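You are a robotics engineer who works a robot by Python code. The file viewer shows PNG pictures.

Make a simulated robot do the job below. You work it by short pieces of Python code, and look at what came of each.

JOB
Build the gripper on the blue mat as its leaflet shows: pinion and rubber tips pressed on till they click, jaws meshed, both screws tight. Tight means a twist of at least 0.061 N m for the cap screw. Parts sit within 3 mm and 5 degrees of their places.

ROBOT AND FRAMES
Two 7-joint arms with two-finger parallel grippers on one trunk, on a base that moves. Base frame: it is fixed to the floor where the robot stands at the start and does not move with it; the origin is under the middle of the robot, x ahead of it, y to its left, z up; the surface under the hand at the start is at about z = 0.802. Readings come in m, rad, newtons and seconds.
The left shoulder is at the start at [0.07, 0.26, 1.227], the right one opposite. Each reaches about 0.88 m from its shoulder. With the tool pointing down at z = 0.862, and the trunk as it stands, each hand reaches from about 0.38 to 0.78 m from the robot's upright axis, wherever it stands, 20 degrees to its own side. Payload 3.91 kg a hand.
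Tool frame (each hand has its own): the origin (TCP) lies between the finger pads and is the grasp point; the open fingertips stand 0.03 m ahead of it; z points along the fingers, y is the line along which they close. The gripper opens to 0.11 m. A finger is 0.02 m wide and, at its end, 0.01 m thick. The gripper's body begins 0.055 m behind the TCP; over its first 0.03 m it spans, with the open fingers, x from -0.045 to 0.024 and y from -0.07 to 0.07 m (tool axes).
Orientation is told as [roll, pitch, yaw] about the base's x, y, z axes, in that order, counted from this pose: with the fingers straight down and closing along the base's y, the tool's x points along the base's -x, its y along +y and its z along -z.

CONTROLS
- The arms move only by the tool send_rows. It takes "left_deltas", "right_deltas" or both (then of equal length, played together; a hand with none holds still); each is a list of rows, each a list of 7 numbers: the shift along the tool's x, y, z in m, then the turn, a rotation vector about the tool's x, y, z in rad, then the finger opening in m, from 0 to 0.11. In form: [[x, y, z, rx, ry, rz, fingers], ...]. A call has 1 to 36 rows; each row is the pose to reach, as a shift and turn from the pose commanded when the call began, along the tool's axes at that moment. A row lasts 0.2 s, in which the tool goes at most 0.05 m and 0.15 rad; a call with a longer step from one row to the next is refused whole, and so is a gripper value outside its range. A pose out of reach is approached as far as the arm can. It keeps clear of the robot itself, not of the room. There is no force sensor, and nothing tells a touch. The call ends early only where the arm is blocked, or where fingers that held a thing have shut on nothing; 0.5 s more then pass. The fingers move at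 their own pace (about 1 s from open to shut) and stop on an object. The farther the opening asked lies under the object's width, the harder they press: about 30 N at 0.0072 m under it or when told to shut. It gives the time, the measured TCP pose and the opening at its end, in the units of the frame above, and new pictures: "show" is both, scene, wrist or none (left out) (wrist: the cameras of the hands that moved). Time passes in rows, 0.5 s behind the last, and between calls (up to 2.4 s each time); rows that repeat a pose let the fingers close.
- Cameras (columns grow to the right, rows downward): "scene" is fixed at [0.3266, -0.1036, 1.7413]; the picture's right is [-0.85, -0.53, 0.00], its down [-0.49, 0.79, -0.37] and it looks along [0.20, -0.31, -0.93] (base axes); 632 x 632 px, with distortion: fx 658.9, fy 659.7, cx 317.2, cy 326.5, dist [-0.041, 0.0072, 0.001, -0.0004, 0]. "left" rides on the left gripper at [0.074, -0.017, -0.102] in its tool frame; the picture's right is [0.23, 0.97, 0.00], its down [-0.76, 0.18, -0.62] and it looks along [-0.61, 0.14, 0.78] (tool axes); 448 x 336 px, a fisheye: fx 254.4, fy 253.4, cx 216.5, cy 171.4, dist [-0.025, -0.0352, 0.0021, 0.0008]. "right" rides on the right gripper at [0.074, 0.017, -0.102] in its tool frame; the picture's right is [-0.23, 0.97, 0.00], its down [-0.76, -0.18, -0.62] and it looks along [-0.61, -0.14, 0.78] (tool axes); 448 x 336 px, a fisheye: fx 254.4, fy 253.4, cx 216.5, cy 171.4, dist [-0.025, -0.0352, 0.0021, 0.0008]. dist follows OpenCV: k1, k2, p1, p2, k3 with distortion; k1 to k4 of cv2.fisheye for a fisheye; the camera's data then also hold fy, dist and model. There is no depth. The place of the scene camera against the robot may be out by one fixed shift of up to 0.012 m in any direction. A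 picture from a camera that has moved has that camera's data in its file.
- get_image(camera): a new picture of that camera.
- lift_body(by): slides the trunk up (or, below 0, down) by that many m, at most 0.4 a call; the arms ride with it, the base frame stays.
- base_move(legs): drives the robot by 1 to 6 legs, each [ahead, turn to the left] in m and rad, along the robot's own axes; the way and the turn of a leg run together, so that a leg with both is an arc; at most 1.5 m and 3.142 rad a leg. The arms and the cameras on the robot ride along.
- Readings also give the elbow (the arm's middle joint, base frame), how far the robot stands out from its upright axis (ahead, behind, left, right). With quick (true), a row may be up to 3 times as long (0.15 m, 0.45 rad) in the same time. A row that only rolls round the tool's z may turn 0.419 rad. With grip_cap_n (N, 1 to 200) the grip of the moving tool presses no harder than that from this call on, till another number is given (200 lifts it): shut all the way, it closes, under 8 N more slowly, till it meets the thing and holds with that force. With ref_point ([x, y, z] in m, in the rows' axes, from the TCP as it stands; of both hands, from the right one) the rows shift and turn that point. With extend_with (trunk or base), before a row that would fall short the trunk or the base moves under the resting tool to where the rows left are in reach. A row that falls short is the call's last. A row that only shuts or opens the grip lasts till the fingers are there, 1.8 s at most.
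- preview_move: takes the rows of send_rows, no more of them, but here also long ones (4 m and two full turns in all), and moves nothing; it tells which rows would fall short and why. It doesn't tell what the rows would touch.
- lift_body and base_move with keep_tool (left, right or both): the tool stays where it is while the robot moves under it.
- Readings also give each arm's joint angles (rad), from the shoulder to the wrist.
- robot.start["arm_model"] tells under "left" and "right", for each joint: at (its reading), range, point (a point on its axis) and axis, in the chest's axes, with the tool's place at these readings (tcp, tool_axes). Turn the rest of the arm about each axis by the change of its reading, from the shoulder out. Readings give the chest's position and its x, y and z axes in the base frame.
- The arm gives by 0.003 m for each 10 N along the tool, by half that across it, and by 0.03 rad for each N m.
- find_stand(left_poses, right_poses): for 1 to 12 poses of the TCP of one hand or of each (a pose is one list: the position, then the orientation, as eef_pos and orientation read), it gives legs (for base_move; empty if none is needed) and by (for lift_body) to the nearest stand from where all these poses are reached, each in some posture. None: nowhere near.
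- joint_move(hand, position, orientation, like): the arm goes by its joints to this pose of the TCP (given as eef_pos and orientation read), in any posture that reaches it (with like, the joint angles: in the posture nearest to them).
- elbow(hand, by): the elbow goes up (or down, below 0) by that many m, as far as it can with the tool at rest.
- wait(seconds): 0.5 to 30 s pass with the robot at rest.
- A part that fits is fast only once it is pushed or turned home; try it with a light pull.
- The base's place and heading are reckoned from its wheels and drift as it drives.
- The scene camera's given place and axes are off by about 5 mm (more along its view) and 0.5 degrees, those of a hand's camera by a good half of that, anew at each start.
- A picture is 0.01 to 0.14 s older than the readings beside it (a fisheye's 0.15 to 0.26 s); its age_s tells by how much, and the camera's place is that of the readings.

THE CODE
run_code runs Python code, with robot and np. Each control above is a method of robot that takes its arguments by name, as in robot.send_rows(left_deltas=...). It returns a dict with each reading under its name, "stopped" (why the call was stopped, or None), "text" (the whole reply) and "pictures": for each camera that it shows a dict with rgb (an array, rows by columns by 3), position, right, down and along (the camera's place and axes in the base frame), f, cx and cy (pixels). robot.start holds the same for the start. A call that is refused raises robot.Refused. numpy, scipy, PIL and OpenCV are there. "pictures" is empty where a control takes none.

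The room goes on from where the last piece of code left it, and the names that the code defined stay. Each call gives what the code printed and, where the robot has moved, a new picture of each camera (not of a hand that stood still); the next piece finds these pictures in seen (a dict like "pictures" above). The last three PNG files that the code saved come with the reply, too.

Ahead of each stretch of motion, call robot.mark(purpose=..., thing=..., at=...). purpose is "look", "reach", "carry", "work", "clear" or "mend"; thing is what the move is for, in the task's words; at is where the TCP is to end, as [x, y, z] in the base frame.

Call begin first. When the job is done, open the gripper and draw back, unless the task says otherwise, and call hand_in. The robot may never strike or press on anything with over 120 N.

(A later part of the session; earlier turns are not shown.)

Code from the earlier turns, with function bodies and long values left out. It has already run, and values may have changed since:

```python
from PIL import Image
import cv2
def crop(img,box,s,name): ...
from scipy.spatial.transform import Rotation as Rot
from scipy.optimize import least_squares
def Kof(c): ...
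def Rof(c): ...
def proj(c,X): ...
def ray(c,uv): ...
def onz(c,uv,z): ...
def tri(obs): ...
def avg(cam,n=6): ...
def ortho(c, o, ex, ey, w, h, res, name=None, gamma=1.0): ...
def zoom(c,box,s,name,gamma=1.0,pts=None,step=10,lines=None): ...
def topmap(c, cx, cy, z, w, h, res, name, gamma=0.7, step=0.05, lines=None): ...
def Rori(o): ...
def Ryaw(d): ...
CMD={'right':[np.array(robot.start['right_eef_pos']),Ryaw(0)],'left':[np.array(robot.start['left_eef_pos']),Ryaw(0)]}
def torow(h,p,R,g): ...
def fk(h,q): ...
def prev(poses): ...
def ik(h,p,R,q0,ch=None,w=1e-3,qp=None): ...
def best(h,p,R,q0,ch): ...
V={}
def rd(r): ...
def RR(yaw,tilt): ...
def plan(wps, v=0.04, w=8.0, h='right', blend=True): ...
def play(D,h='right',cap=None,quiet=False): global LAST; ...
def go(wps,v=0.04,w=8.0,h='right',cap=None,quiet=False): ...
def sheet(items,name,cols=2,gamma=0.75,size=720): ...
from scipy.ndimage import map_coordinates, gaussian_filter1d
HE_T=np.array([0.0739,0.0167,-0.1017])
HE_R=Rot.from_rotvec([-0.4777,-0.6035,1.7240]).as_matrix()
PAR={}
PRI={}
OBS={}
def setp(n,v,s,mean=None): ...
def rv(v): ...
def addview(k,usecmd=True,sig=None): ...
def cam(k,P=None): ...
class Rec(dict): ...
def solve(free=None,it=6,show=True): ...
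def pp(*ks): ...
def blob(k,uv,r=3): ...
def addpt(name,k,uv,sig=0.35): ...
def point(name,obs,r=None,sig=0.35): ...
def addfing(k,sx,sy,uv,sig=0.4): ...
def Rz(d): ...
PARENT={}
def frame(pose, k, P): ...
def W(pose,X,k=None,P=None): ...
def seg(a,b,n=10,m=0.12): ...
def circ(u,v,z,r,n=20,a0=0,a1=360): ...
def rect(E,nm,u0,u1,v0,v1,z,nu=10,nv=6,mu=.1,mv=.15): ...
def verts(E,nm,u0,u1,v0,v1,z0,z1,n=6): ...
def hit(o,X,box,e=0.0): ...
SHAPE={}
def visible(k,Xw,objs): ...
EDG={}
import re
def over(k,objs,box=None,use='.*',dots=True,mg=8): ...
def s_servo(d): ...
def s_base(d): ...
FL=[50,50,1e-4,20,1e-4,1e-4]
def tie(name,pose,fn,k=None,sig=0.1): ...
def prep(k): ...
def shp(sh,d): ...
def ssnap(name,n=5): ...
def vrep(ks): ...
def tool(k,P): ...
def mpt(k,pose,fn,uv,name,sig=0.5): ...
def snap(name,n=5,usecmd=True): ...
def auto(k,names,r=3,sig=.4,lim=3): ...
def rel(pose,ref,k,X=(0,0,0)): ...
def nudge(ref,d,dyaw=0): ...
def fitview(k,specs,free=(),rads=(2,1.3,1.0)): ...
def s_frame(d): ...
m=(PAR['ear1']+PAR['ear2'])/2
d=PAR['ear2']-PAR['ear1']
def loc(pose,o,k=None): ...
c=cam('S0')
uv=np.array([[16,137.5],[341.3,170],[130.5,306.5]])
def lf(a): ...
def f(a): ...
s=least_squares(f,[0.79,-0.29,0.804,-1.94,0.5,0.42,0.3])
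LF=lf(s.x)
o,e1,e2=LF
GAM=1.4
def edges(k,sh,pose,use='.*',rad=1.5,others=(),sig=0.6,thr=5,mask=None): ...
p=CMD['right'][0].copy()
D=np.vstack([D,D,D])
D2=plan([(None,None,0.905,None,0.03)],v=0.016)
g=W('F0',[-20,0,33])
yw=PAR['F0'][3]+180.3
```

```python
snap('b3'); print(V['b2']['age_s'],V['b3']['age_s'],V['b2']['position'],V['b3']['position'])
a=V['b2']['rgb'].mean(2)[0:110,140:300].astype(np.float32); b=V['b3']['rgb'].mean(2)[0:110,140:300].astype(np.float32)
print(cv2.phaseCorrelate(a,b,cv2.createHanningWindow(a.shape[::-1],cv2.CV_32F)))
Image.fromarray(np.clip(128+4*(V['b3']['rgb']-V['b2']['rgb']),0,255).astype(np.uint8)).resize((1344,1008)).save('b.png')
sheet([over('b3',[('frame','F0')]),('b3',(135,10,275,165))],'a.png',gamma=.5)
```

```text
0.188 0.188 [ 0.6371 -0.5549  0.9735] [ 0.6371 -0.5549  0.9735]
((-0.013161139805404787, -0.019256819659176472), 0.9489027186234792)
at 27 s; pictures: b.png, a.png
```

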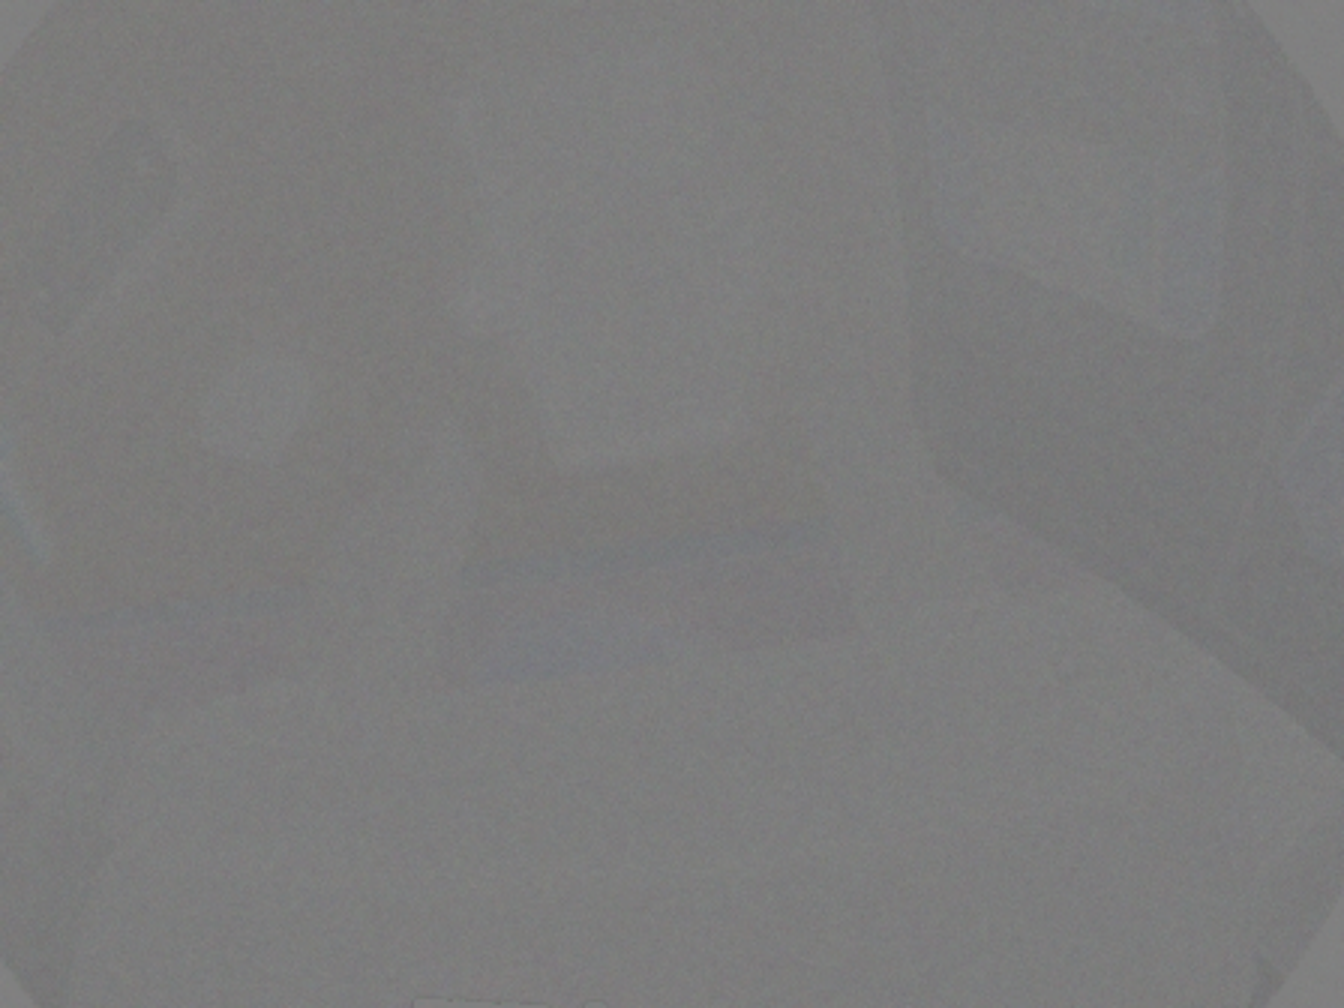

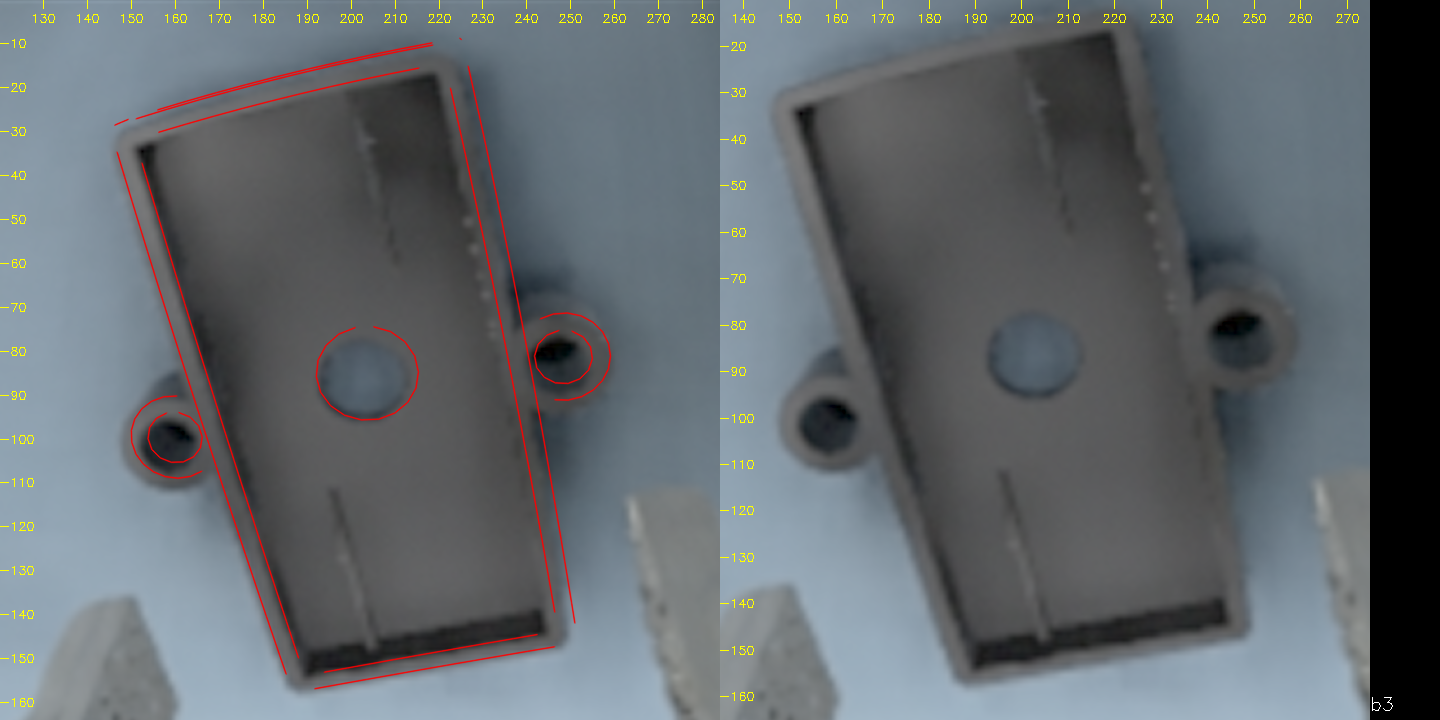

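```python
del PAR['v_b3']
setp('frame',[99,47.3,12.5,3,2.5,12.5,7.2,4.4,3,7.5],1.5)
addpt('ear1','b2',(247.2,82.8),.5); addpt('ear2','b2',(158.6,101.6),.5)
tie('ear1','F0',lambda P:[0,-30,P['frame'][5]],sig=.2); tie('ear2','F0',lambda P:[0,30,P['frame'][5]],sig=.2)
for n in ('ear1','ear2'): OBS[('tie',n)].c=100
for k in ('S0','a1','start','start2','a8'): OBS.pop(('e',k,'frame','F0'))
auto('b2',['ch1','ch2'],lim=5)
mpt('b1','B0',lambda P:[P['base'][8]-P['base'][9]/2,P['base'][10],P['base'][11]],(177.3,92.3),'w1',.7)
mpt('b1','B0',lambda P:[-P['base'][8]-P['base'][9]/2,P['base'][10],P['base'][11]],(208,189.3),'w2',.7)
PRI['v_b1'][1][:]=[1,1,.7,5,5,7]
solve()
auto('b1',['ch1','ch2']); auto('a9',['ch1','ch2']); auto('a10',['ch1']); addpt('post1','a9',(263,160.8)); addpt('post1','a10',(268.4,178.3))
for rad in (1.5,1.0):
    for k in ('S0','a1','start','start2','a8'): edges(k,'frame','F0','top.*|bot.*',rad,sig=1.5,thr=12)
    edges('b2','frame','F0','top.*|in.*|ear.*|eh.*',rad,thr=4)
    edges('b1','base','B0','(plt|wall).*',rad,others=[('servo','SVb')]); edges('b1','servo','SVb','top.*',rad,others=[('base','B0')])
    solve(it=4)
pp('he','fing','mat','servo','base','frame','B0','F0','SVb'); vrep(['a1','a2','a3','a4','a5','a6','a7','a8','a9','a10','b1','b2'])
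sheet([over('b1',[('base','B0'),('servo','SVb')]),over('b2',[('frame','F0')])],'a.png',gamma=.6)
o,e1,e2=LF; im=ortho(cam('b2'),o+e1*0.325+e2*0.047,e1,-e2,0.09,0.085,0.00008,'b.png',0.6)
```

```text
b2 ch1 [-1.   1.5]
b2 ch2 [-0.3  1.3]
rms 0.42 n 1663
b1 ch2 [2.4 0.5]
a9 ch1 [ 0.6 -0.6]
rms 0.4 n 2204
rms 0.39 n 2221
he [  1.06   4.71   1.62  -1.47  -0.77 -11.44] +- [0.29 0.26 0.67 2.02 2.23 2.02]
fing [ 9.58 29.87  0.66] +- [0.11 0.57 0.12]
mat [802.05] +- [0.62]
servo [39.06 19.57 35.57  9.34 47.7   2.9 ] +- [0.2  0.11 0.3  0.47 0.64 2.  ]
base [100.64  76.31   3.69   9.9   41.17  21.29   2.66  24.58  43.61   4.64  16.01  41.24  30.11  57.35   3.8 ] +- [0.24 0.2  0.45 0.08 0.17 0.15 0.08 0.43 0.1  0.06 0.07 0.4  0.11 0.43 3.  ]
frame [100.15  49.17  12.83   2.9    3.08  13.13   7.81   4.74   3.     7.5 ] +- [0.36 0.21 0.43 0.16 0.11 0.42 0.12 0.09 1.5  1.5 ]
B0 [ 452.57 -363.3     0.     55.65    0.      0.  ] +- [0.26 0.26 0.   0.12 0.   0.  ]
F0 [ 602.1  -598.7     0.     68.84    0.      0.  ] +- [0.57 0.58 0.   0.18 0.   0.  ]
SVb [ 10.46  -0.15   5.37 180.31   0.     0.  ] +- [0.33 0.21 0.48 0.65 0.   0.  ]
a1 minus cmd: fit [-1.3 -0.1  0.2] rd [-0.4 -0.1  0.1] cam [-0.3 -0.7 -0.5] fk [-0.7 -0.1  0.2] rot [-3.   1.1  2.5]
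a2 minus cmd: fit [-0.4 -0.1  0.2] rd [ 0.2 -0.6  0.3] cam [-0.6 -0.3 -0.2] fk [-1.1 -0.  -0. ] rot [-1.1 -0.9 -2.6]
a3 minus cmd: fit [ 0.1 -1.2  0.3] rd [-0.4  0.3 -0.6] cam [-0.3  0.8 -0.2] fk [-0.3  0.7 -0.6] rot [ -3.9  -2.  -10.6]
a4 minus cmd: fit [-0.4 -0.5 -1.1] rd [-1.2 -1.  -1.9] cam [-0.4 -0.2 -0.9] fk [-0.5  0.7 -1. ] rot [ 1.5 -1.2  4.7]
a5 minus cmd: fit [-0.1 -0.6 -0.7] rd [-0.7 -1.4 -1.5] cam [-0.9 -0.3 -0.4] fk [-0.3 -0.4 -1.1] rot [ 1.8 -1.2  4.4]
a6 minus cmd: fit [-0.1  0.  -0.4] rd [ 0.9  0.  -0.7] cam [0.  0.7 0.1] fk [-0.8  0.3 -1.7] rot [ 1.4  2.4 -2.1]
a7 minus cmd: fit [0.3 0.2 0.4] rd [1.4 0.7 0.3] cam [-0.7  0.5  1.3] fk [-0.3  0.3 -0.8] rot [ 0.9  1.5 -1.4]
a8 minus cmd: fit [-0.7  0.3  0.2] rd [-0.6  0.4 -0.6] cam [-1.1 -0.8 -0.4] fk [-1.5  0.5 -0.4] rot [ 1.6 -0.3  1. ]
a9 minus cmd: fit [ 0.  -0.2  0.6] rd [-0.4  0.4 -0.5] cam [-0.5 -2.  -0.1] fk [-0.5 -0.8 -0. ] rot [ 1.8 -1.   5. ]
a10 minus cmd: fit [-0.1 -0.2  2.3] rd [ 0.6 -0.1  2.3] cam [ 1.  -1.2  3.2] fk [-0.   0.   2.4] rot [-2.1 -3.1  7. ]
b1 minus cmd: fit [ 0.8  0.6 -2.6] rd [-0.6  0.7 -0.3] cam [ 0.5 -1.4 -0.1] fk [-0.1 -0.8 -0.5] rot [  8.7 -13.6   2.2]
b2 minus cmd: fit [ 0.1 -0.4 -0.3] rd [-1.3 -0.   0.7] cam [ 0.5 -1.1 -0.4] fk [-1.9  0.2 -1.2] rot [ 0.9 -2.7  2.4]
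at 27 s; pictures: a.png, b.png
```

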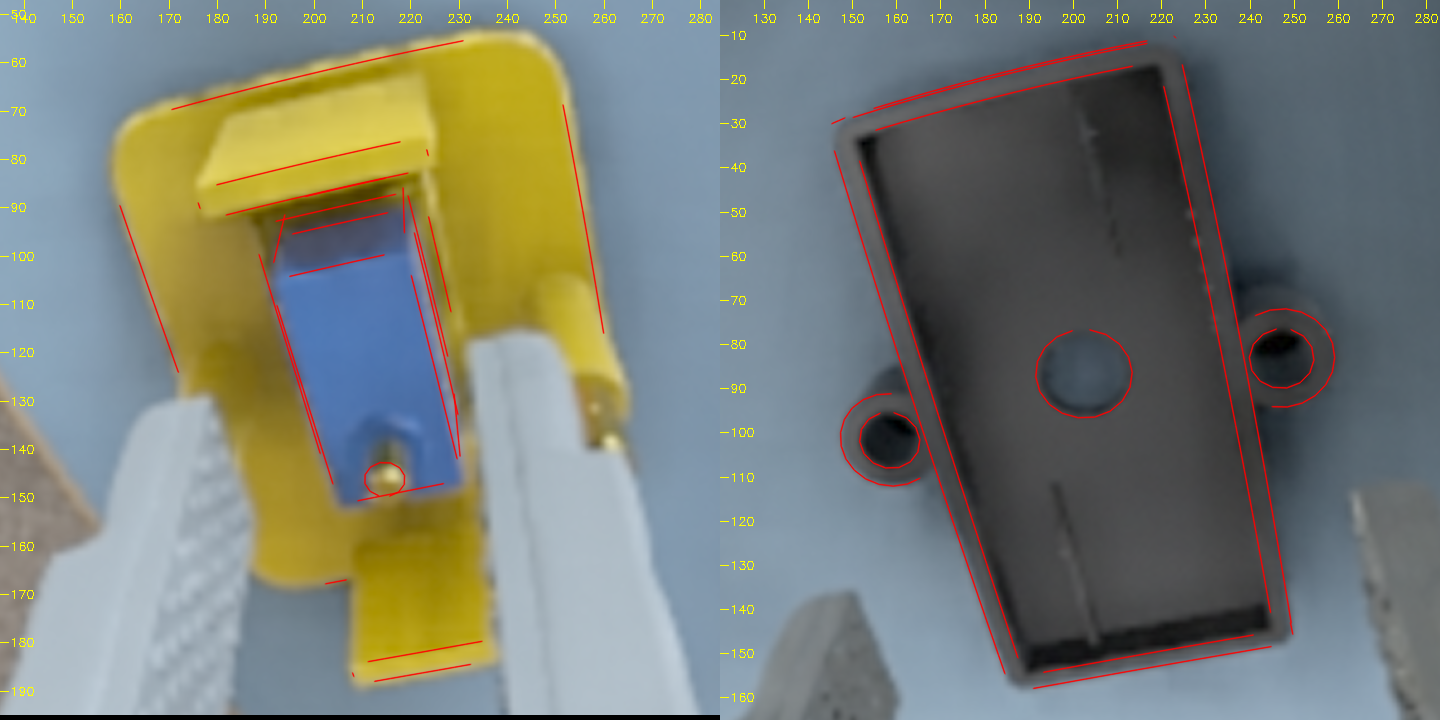

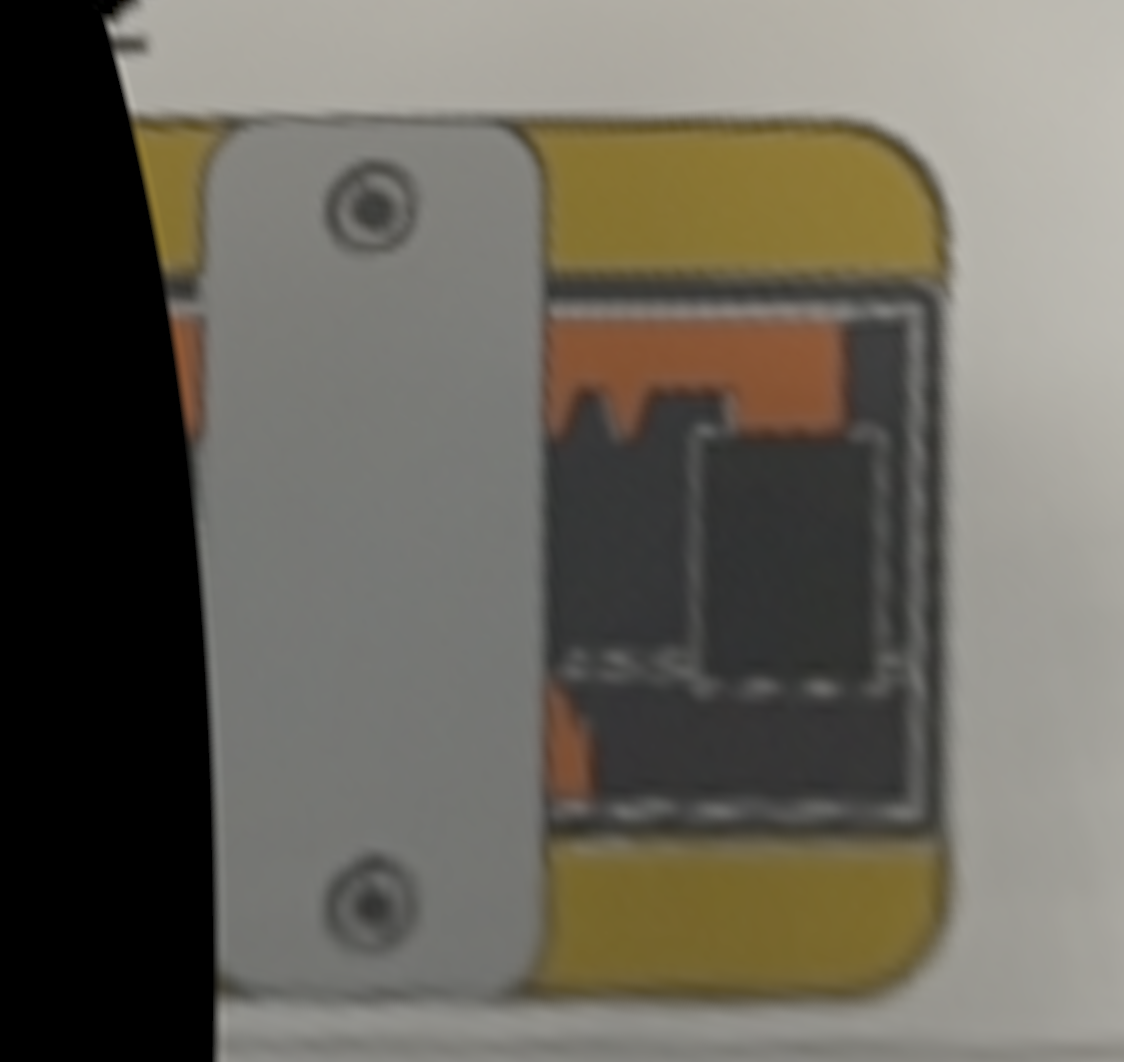

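```python
g=W('F0',[-20,0,33.5]); yw=PAR['F0'][3]+180
go([(g[0],g[1],g[2]+0.008,yw,0.06),(g[0],g[1],g[2],yw,0.06)],v=[0.012,0.005]); snap('b4')
fitview('b4',[('frame','F0','top.*|in.*|ear.*|eh.*')]); vrep(['b4']); n=len(EDG[('e','b4','frame','F0')][0]); res=np.median(np.abs(OBS[('e','b4','frame','F0')](PAR))); print(n,res)
if n>100 and res<0.5:
    go([(None,None,None,None,0.0)],cap=20); snap('b5')
    PARENT['Fh']='hand'; setp('Fh',[-20,0,-33.5,180,0,0],[3,1,1.5,2,.5,1])
    sheet([over('b4',[('frame','F0')]),over('b5',[('frame','Fh')])],'a.png',gamma=.5)
else: sheet([over('b4',[('frame','F0')])],'a.png',gamma=.5)
```

```text
t 28.1 cmd [  0.5949  -0.6174   0.8356 248.841    0.06  ] err mm [ 0.5  0.4 -0.7] rot err [ 0.002 -0.003  0.001] gap 0.0603 q [1.506, 0.799, -2.26, 0.738, -0.988, 0.483, -2.67] chest [0.0387, 0.0004, 1.2289]
b4 minus cmd: fit [ 0.2 -0.3 -0.1] rd [ 0.5  0.4 -0.7] cam [ 0.4 -0.8 -0.4] fk [-0.5  1.2 -1.1] rot [ 0.7 -1.6  0.8]
156 0.3322218136983326
t 29.0 cmd [  0.5949  -0.6174   0.8356 248.841    0.    ] err mm [ 0.7  0.1 -1. ] rot err [ 0.002 -0.003  0.001] gap 0.0486 q [1.503, 0.796, -2.264, 0.731, -0.986, 0.49, -2.672] chest [0.0387, 0.0005, 1.2289]
at 29 s; pictures: scene, right, a.png
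```

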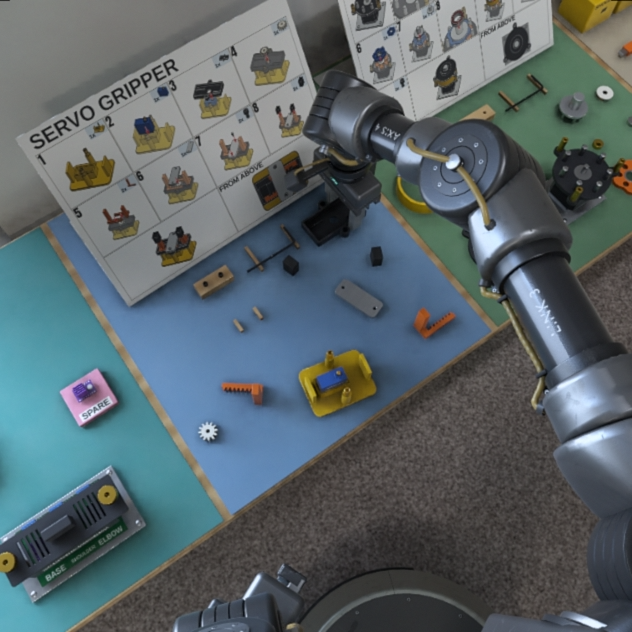

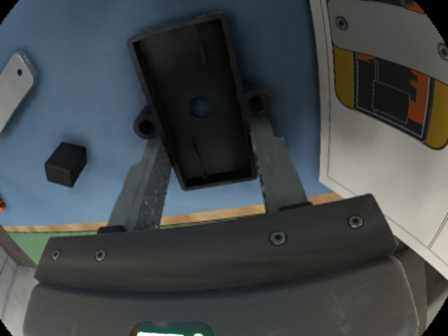

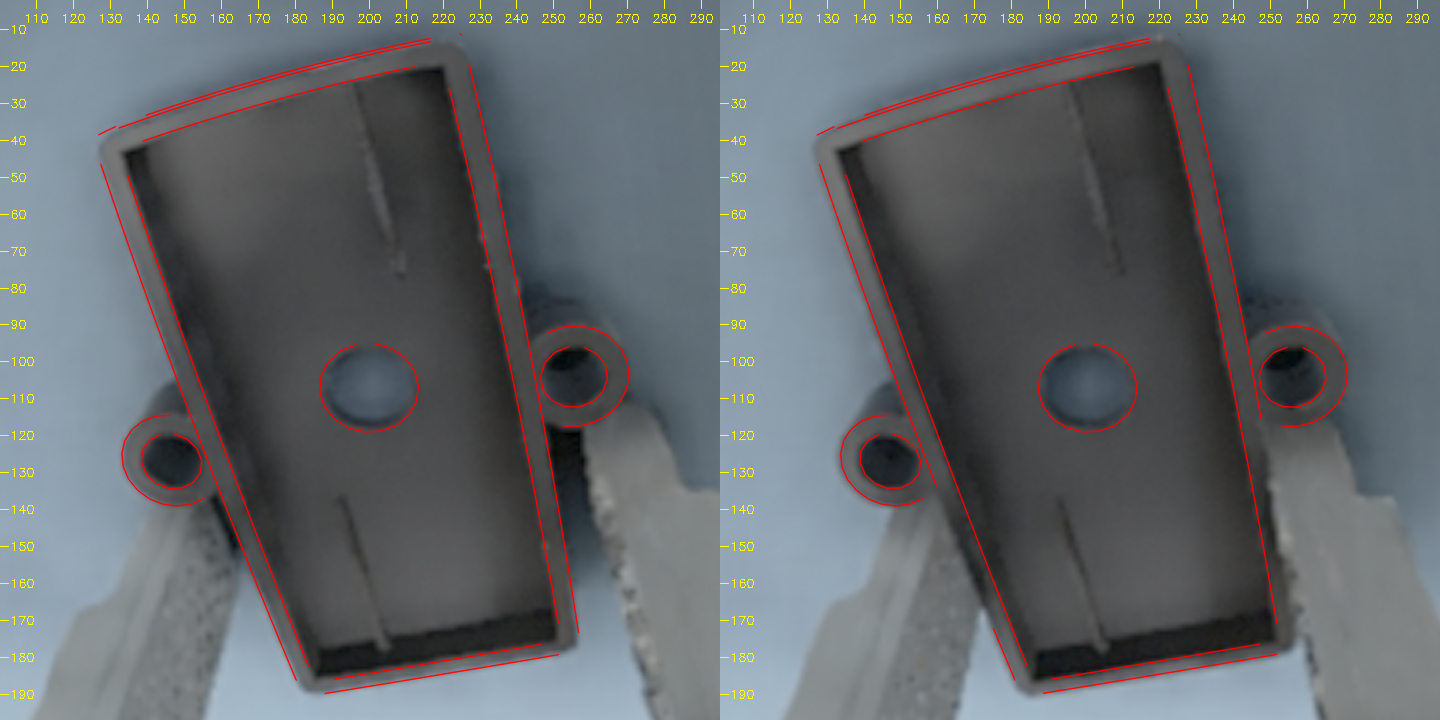

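```python
OBS['fz']=lambda P:(W('Fh',[[-40,20,0],[40,20,0],[0,-20,0]],'b5',P)[:,2]*1e3-P['mat'][0])/0.3
fitview('b5',[('frame','Fh','top.*|in.*|ear.*|eh.*')],['Fh']); pp('Fh')
def handfor(held,ref,x,yaw):
    # TCP pose that puts the held part at x, yaw in ref
    a=PAR[held]; t0,R0_=frame(ref,None,PAR); yw=np.degrees(np.arctan2(R0_[1,0],R0_[0,0]))+yaw-a[3]; yw=(yw+25)%360-25
    p=(t0+R0_@np.array(x,float)-Rz(yw)@a[:3])*1e-3
    return (p[0],p[1],p[2],yw)
t=handfor('Fh','B0',[0,0,64.5],0); print(t)
robot.mark(purpose='carry',thing='black frame',at=list(handfor('Fh','B0',[0,0,41],0)[:3]))
go([(g[0]-0.002,g[1]+0.002,0.86),(g[0]-0.03,g[1]+0.05,0.905,246),(t[0]+0.02,t[1]-0.03,0.925,t[3]+2),(t[0],t[1],0.918,t[3]),t],v=[0.02,0.04,0.042,0.025,0.007]); snap('b6')
sheet([over('b6',[('frame','Fh'),('base','B0'),('servo','SVb')]),('b6',(120,20,290,190))],'a.png',gamma=.5)
```

```text
Fh [-20.43  -0.17 -32.53 180.06   0.14   0.22] +- [0.08 0.07 0.15 0.09 0.23 0.16]
(np.float64(0.4411615298655479), np.float64(-0.38025854884374677), np.float64(0.8990799742344792), np.float64(235.59230380543573))
t 31.9 cmd [  0.4412  -0.3803   0.8991 235.5923   0.    ] err mm [ 1.3 -0.9 -0.9] rot err [-0.005  0.002  0.   ] gap 0.0486 q [1.73, 1.023, -2.056, 2.154, -1.236, -0.119, -1.45] chest [0.0401, 0.001, 1.2263]
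at 32 s; pictures: scene, right, a.png
```

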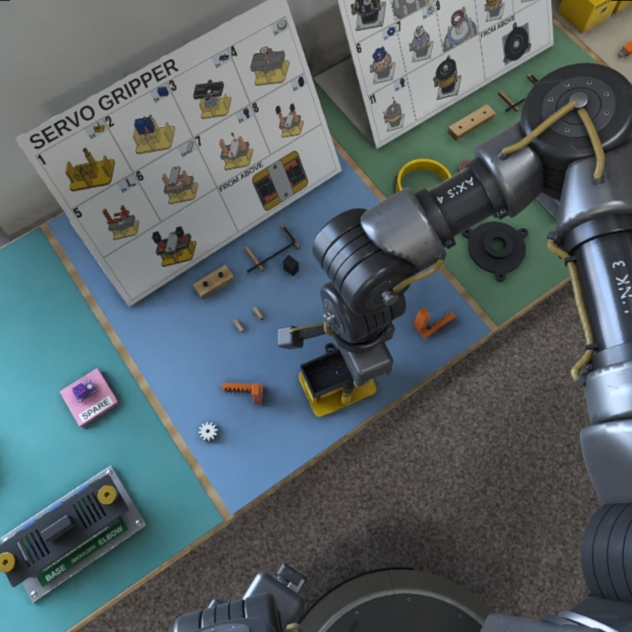

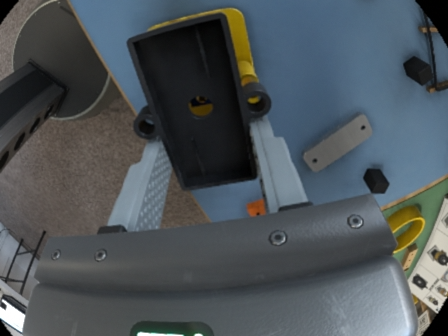

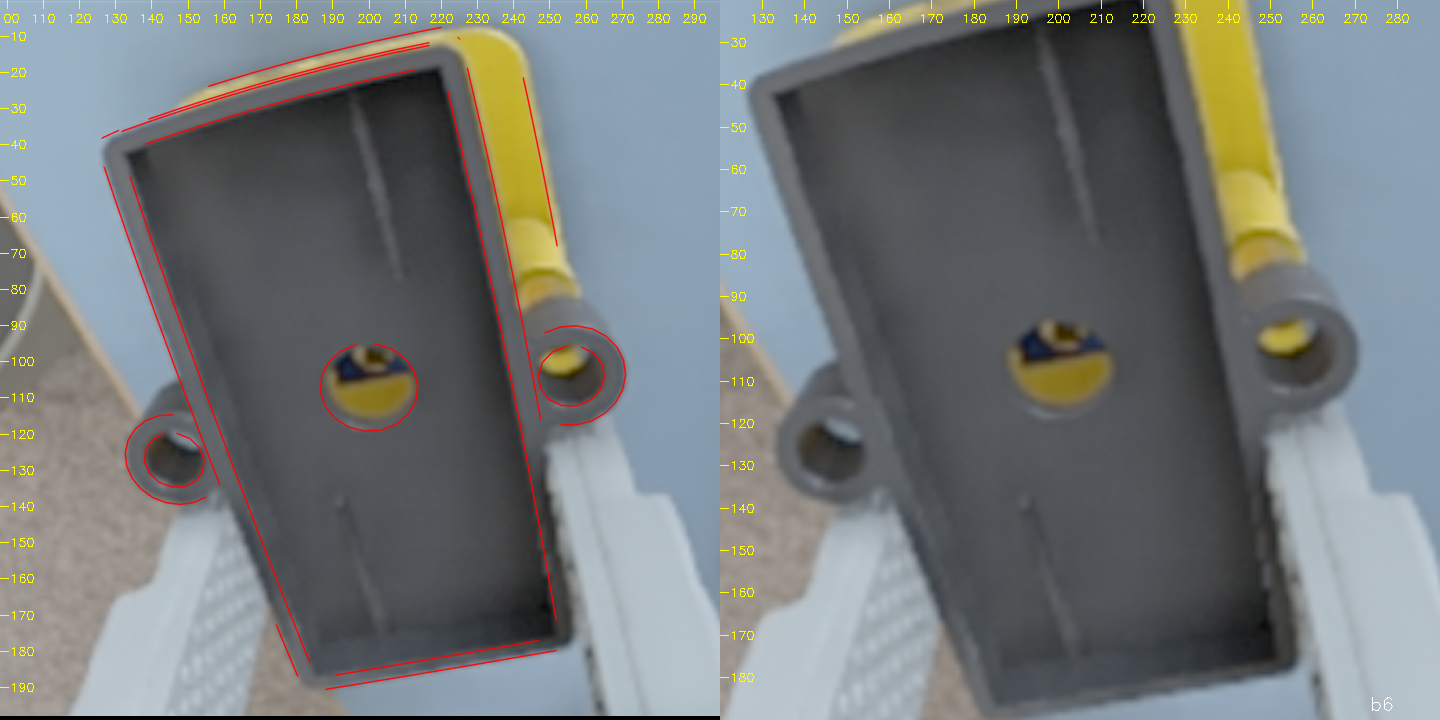

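```python
def s_box(d):
    L,Wd,H=d; E={}
    rect(E,'top',-L/2,L/2,-Wd/2,Wd/2,H,6,5,.15,.2); rect(E,'bot',-L/2,L/2,-Wd/2,Wd/2,0,6,5,.15,.2); verts(E,'ver',-L/2,L/2,-Wd/2,Wd/2,0,H,5)
    return E,[(-L/2,L/2,-Wd/2,Wd/2,0,H)]
def s_cover(d):
    Wd,L,H,r=d; E={}
    rect(E,'top',-Wd/2,Wd/2,-L/2,L/2,H,5,14,.25,.1); rect(E,'bot',-Wd/2,Wd/2,-L/2,L/2,0,5,14,.25,.1)
    E['hP']=circ(0,30,H,r,12); E['hM']=circ(0,-30,H,r,12)
    return E,[(-Wd/2,Wd/2,-L/2,L/2,0,H)]
SHAPE['tip']=s_box; SHAPE['cover']=s_cover
setp('tip',[15,21,22],2); setp('cover',[30,76,3,2.2],[1,1,1,.5])
m=(PAR['ch1']+PAR['ch2'])/2; d=PAR['ch2']-PAR['ch1']; setp('C0',[m[0],m[1],0,np.degrees(np.arctan2(d[1],d[0]))-90,0,0],FL)
tie('ch1','C0',lambda P:[0,-30,P['cover'][2]-.5],sig=.25); tie('ch2','C0',lambda P:[0,30,P['cover'][2]-.5],sig=.25)
def cyl(k,pose,u,v,rname,z0,z1,rad=1.5,others=(),sides=(1,-1),n=6,thr=6,sig=.6):
    t,R=frame(pose,k,PAR); o=(cam(k)['position']*1e3-t)@R; d=np.array([u,v])-o[:2]; D=np.linalg.norm(d); d/=D; al=np.arcsin(PAR[rname][0]/D)
    dirs={s:s*np.cos(al)*np.array([-d[1],d[0]])-np.sin(al)*d for s in sides}
    nm='%s|%s|%s|%g|%g'%(rname,k,pose,u,v)
    def fn(a,dirs=dirs): return {'s%d'%s:seg((u+a[0]*e[0],v+a[0]*e[1],z0),(u+a[0]*e[0],v+a[0]*e[1],z1),n,0.05) for s,e in dirs.items()},[]
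    SHAPE[nm]=fn; ALIAS[nm]=rname
    edges(k,nm,pose,'.*',rad,others,sig,thr); return (nm,pose)
ALIAS={}
class PD(dict):
    def __missing__(s,k): return s[ALIAS[k]]
PAR=PD(PAR)
class Rec(dict):
    def __init__(s,d): s.d=d; s.used=[]
    def __getitem__(s,k):
        k=ALIAS.get(k,k)
        if k not in s.used: s.used.append(k)
        return s.d[k]
setp('rcol',[6.],.5); setp('rpost',[4.],.5)
auto('b6',['ch1','ch2']); solve(['v_b6'])
for rad in (1.6,1.1):
    for k in ('S0','a1','a2','a8','a9','b1','b2','b4','b6'): edges(k,'cover','C0','top.*',rad,sig=1.0,others=[('frame','Fh')] if k=='b6' else [])
    edges('b6','base','B0','plt.*',rad,others=[('frame','Fh')]); edges('b6','frame','Fh','top.*|in.*|ear.*|eh.*',rad)
    edges('b6','servo','SVb','topu\\+',rad,mask=lambda nm,X,uv:np.hypot(uv[:,0]-200.5,uv[:,1]-106)<10)
    for k in ('a8','a9','a10'): cyl(k,'B0',0,-30,'rcol',12,38,rad,sides=(1,-1)); cyl(k,'B0',0,-30,'rpost',47,55,rad)
    c1=cyl('b6','B0',0,-30,'rcol',20,40,rad,others=[('frame','Fh')]); c2=cyl('b6','B0',0,-30,'rpost',45,52,rad,others=[('frame','Fh')])
    solve(['v_b6','Fh','C0','cover','rcol','rpost','ch1','ch2'])
pp('cover','C0','Fh','rcol','rpost'); vrep(['b6'])
print(rel('Fh','B0','b6'),rel('Fh','B0','b6',(0,30,0))[0],rel('Fh','B0','b6',(0,-30,0))[0])
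it=over('b6',[('frame','Fh'),('base','B0'),c1,c2],box=(180,40,280,140)); it[2]['lines']+= [W('SVb',circ(9.5,0,47.7,2.9,20)),W('SVb',seg((19.5,-9.8,35.6),(19.5,9.8,35.6),2,0))]
sheet([it,over('b6',[('cover','C0')])],'a.png',gamma=.6)
```

```text
b6 ch1 [0.4 0.4]
b6 ch2 [0.6 0.3]
rms 0.16 n 4
rms 0.41 n 560
rms 0.37 n 654
cover [30.19 76.24  5.69  2.2 ] +- [0.19 0.3  0.14 0.5 ]
C0 [ 495.69 -498.48    0.     85.36    0.      0.  ] +- [0.14 0.1  0.   0.24 0.   0.  ]
Fh [-20.43  -0.13 -32.57 180.     0.01   0.18] +- [0.05 0.05 0.09 0.06 0.17 0.12]
rcol [6.57] +- [0.09]
rpost [4.] +- [0.11]
b6 minus cmd: fit [0.2 0.5 0.2] rd [ 1.3 -0.9 -0.9] cam [ 0.5 -1.2  0.4] fk [0.5 0.2 0.9] rot [-3.4  1.2  2.2]
(array([ 0.46,  0.09, 64.57]), array([ 0.07,  0.38, -0.04])) [ 0.42 30.09 64.55] [  0.5  -29.91  64.59]
at 32 s; pictures: a.png
```

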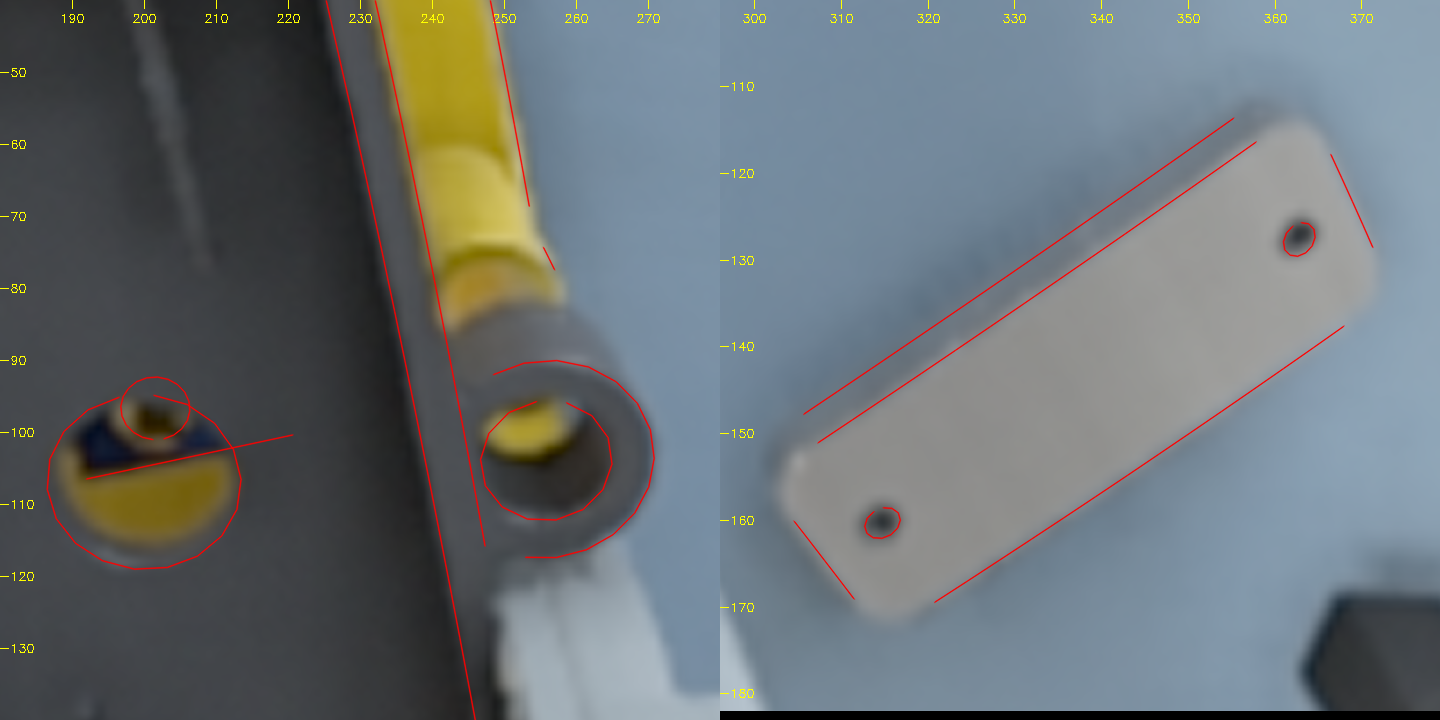

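```python
def zerr(k):
    c=V[k]; Rc=Rot.from_matrix(Rof(c)).as_matrix()@HE_R.T; t,Rf,_=fk('right',c['rd']['q']); t=c['rd']['cha'].T@t+c['rd']['ch']
    return ((c['rd']['p']+c['position']-Rc@HE_T+t)/3-c['cmd'][0])[2]*1e3
go([nudge('B0',[-0.4,-0.1,-4]),nudge('B0',[-0.4,-0.1,-10])],v=[0.003,0.002]); snap('b7'); print(zerr('b7'))
if zerr('b7')<1.0:
    go([nudge('B0',[0,0,-11]),nudge('B0',[0,0,-14.2])],v=[0.004,0.002]); snap('b8'); k='b8'
else: k='b7'
auto(k,['ch1','ch2']); fitview(k,[('base','B0','plt.*'),('frame','Fh',None),('cover','C0','top.*')]); vrep([k]); print(rel('Fh','B0',k),zerr(k))
sheet([('b7',(120,20,290,190)),over(k,[('frame','Fh'),('base','B0')])],'a.png',gamma=.5)
```

```text
t 33.1 cmd [  0.441   -0.3806   0.8891 235.5923   0.    ] err mm [0.4 0.8 4.3] rot err [ 0.003 -0.003  0.   ] gap 0.0486 q [1.712, 1.025, -2.056, 2.147, -1.22, -0.133, -1.461] chest [0.038, 0.0005, 1.2267]
4.56743538005866
b7 ch1 [-0.2 -0.5]
b7 ch2 [ 0.  -0.6]
b7 minus cmd: fit [-0.5  0.7  4.5] rd [0.4 0.8 4.3] cam [-0.4 -1.4  3.8] fk [-1.2  0.5  5.6] rot [-0.1 -3.3  2.9]
(array([-0.05,  0.66, 58.95]), array([ 0.12,  0.08, -0.15])) 4.56743538005866
at 33 s; pictures: scene, right, a.png
```

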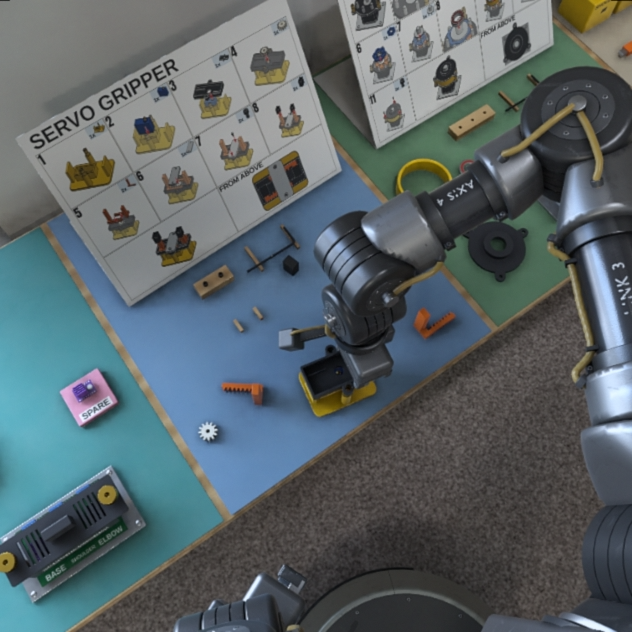

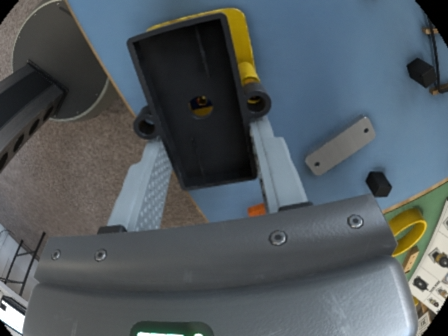

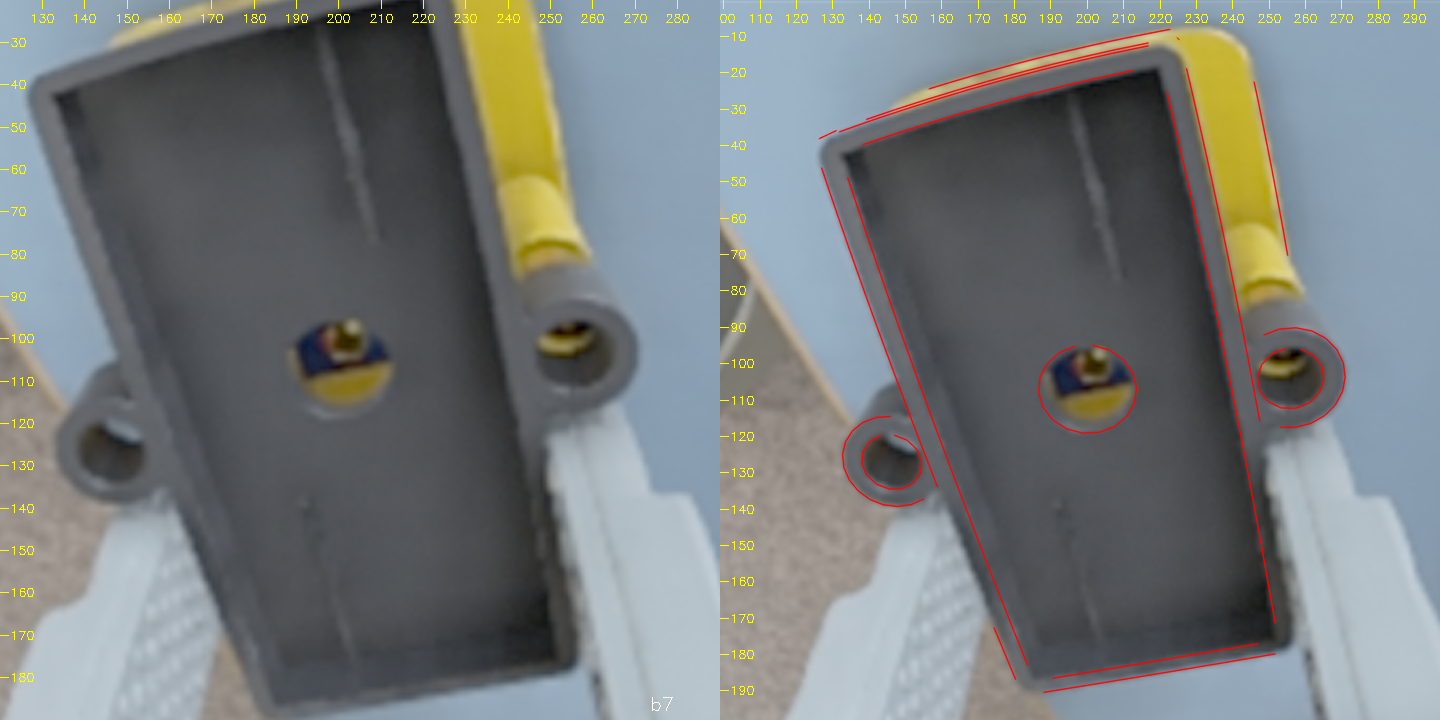

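```python
k='b7'
edges(k,'servo','SVb','topu\\+',1.5,mask=lambda nm,X,uv:np.hypot(uv[:,0]-200.5,uv[:,1]-106)<10)
c1=cyl(k,'B0',0,-30,'rcol',20,40,1.5,others=[('frame','Fh')]); solve(['v_b7']); print(rel('Fh','B0',k))
c=cam(k)
L=[(W('B0',circ(0,-30,59,4,30,0,359),k),(255,0,0)),(W('B0',circ(0,-30,41.2,6.5,30,0,359),k),(255,0,0)),(W('B0',circ(0,30,59,4,30,0,359),k),(255,0,0)),W('SVb',circ(9.5,0,47.7,2.9,20,0,359))]
L+=[(W('Fh',circ(0,s*30,0,4.6,30,0,359),k),(0,255,0)) for s in (1,-1)]+[(W('Fh',circ(0,0,0,7.3,30,0,359),k),(0,255,0))]
sheet([(c,(232,68,277,113),dict(lines=L)),(c,(182,88,222,128),dict(lines=L)),(c,(128,102,168,142),dict(lines=L)),(c,(232,68,277,113)),(c,(182,88,222,128)),(c,(128,102,168,142))],'a.png',cols=3,gamma=.55,size=500)
```

```text
rms 0.34 n 72
(array([ 0.07,  0.75, 58.73]), array([ 0.1 ,  0.15, -0.22]))
at 33 s; pictures: a.png
```

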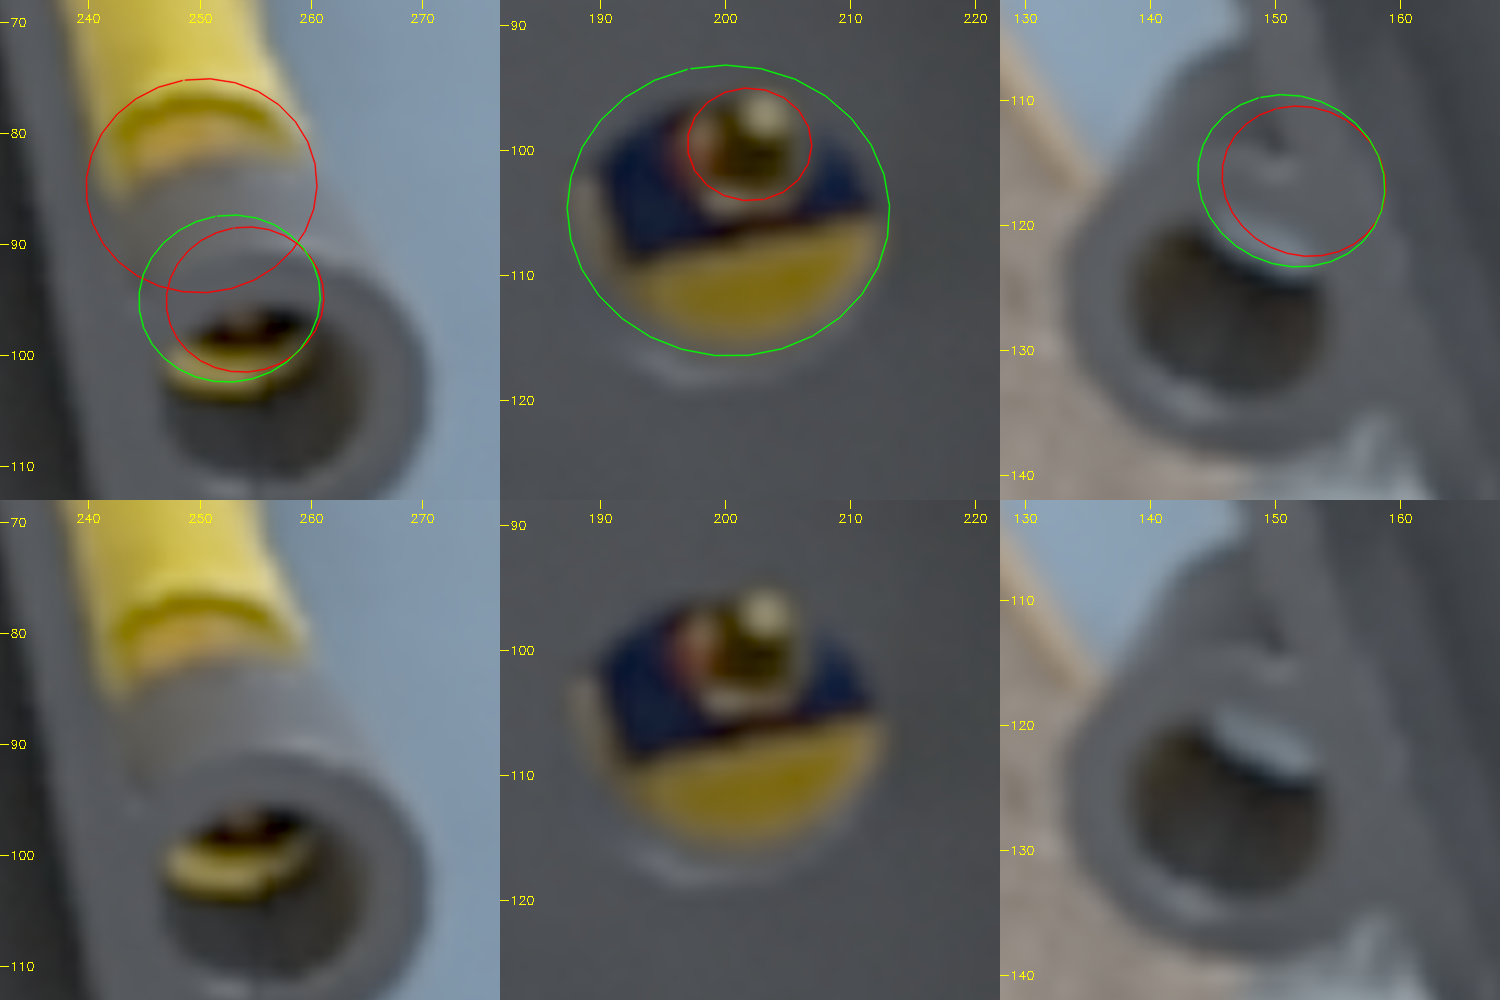

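```python
def chk(k):
    snap(k); auto(k,['ch1','ch2']); fitview(k,[('base','B0','plt.*'),('frame','Fh',None),('cover','C0','top.*')]); vrep([k]); print(rel('Fh','B0',k),zerr(k))
go([nudge('B0',[0,-0.3,2.6]),nudge('B0',[0,-1.0,2.8])],v=[0.0014,0.0004]); chk('b8'); c=cam('b8')
sheet([(c,(232,68,277,113)),(c,(182,88,222,128)),(c,(128,102,168,142))],'a.png',cols=3,gamma=.55,size=500)
```

```text
t 34.0 cmd [  0.4418  -0.3812   0.8919 235.5923   0.    ] err mm [-0.6  1.1  1.8] rot err [0.004 0.004 0.002] gap 0.0486 q [1.712, 1.023, -2.056, 2.143, -1.223, -0.127, -1.463] chest [0.0393, -0.0004, 1.2257]
b8 ch1 [ 0.3 -0. ]
b8 ch2 [0.5 0. ]
b8 minus cmd: fit [-0.8  1.1  2.1] rd [-0.6  1.1  1.8] cam [ 0.1 -0.4  2.1] fk [-0.9 -0.1  1.5] rot [2.1 2.5 3. ]
(array([ 0.07,  0.26, 59.35]), array([0.12, 0.16, 0.2 ])) 1.8020403347888125
at 34 s; pictures: scene, a.png
```

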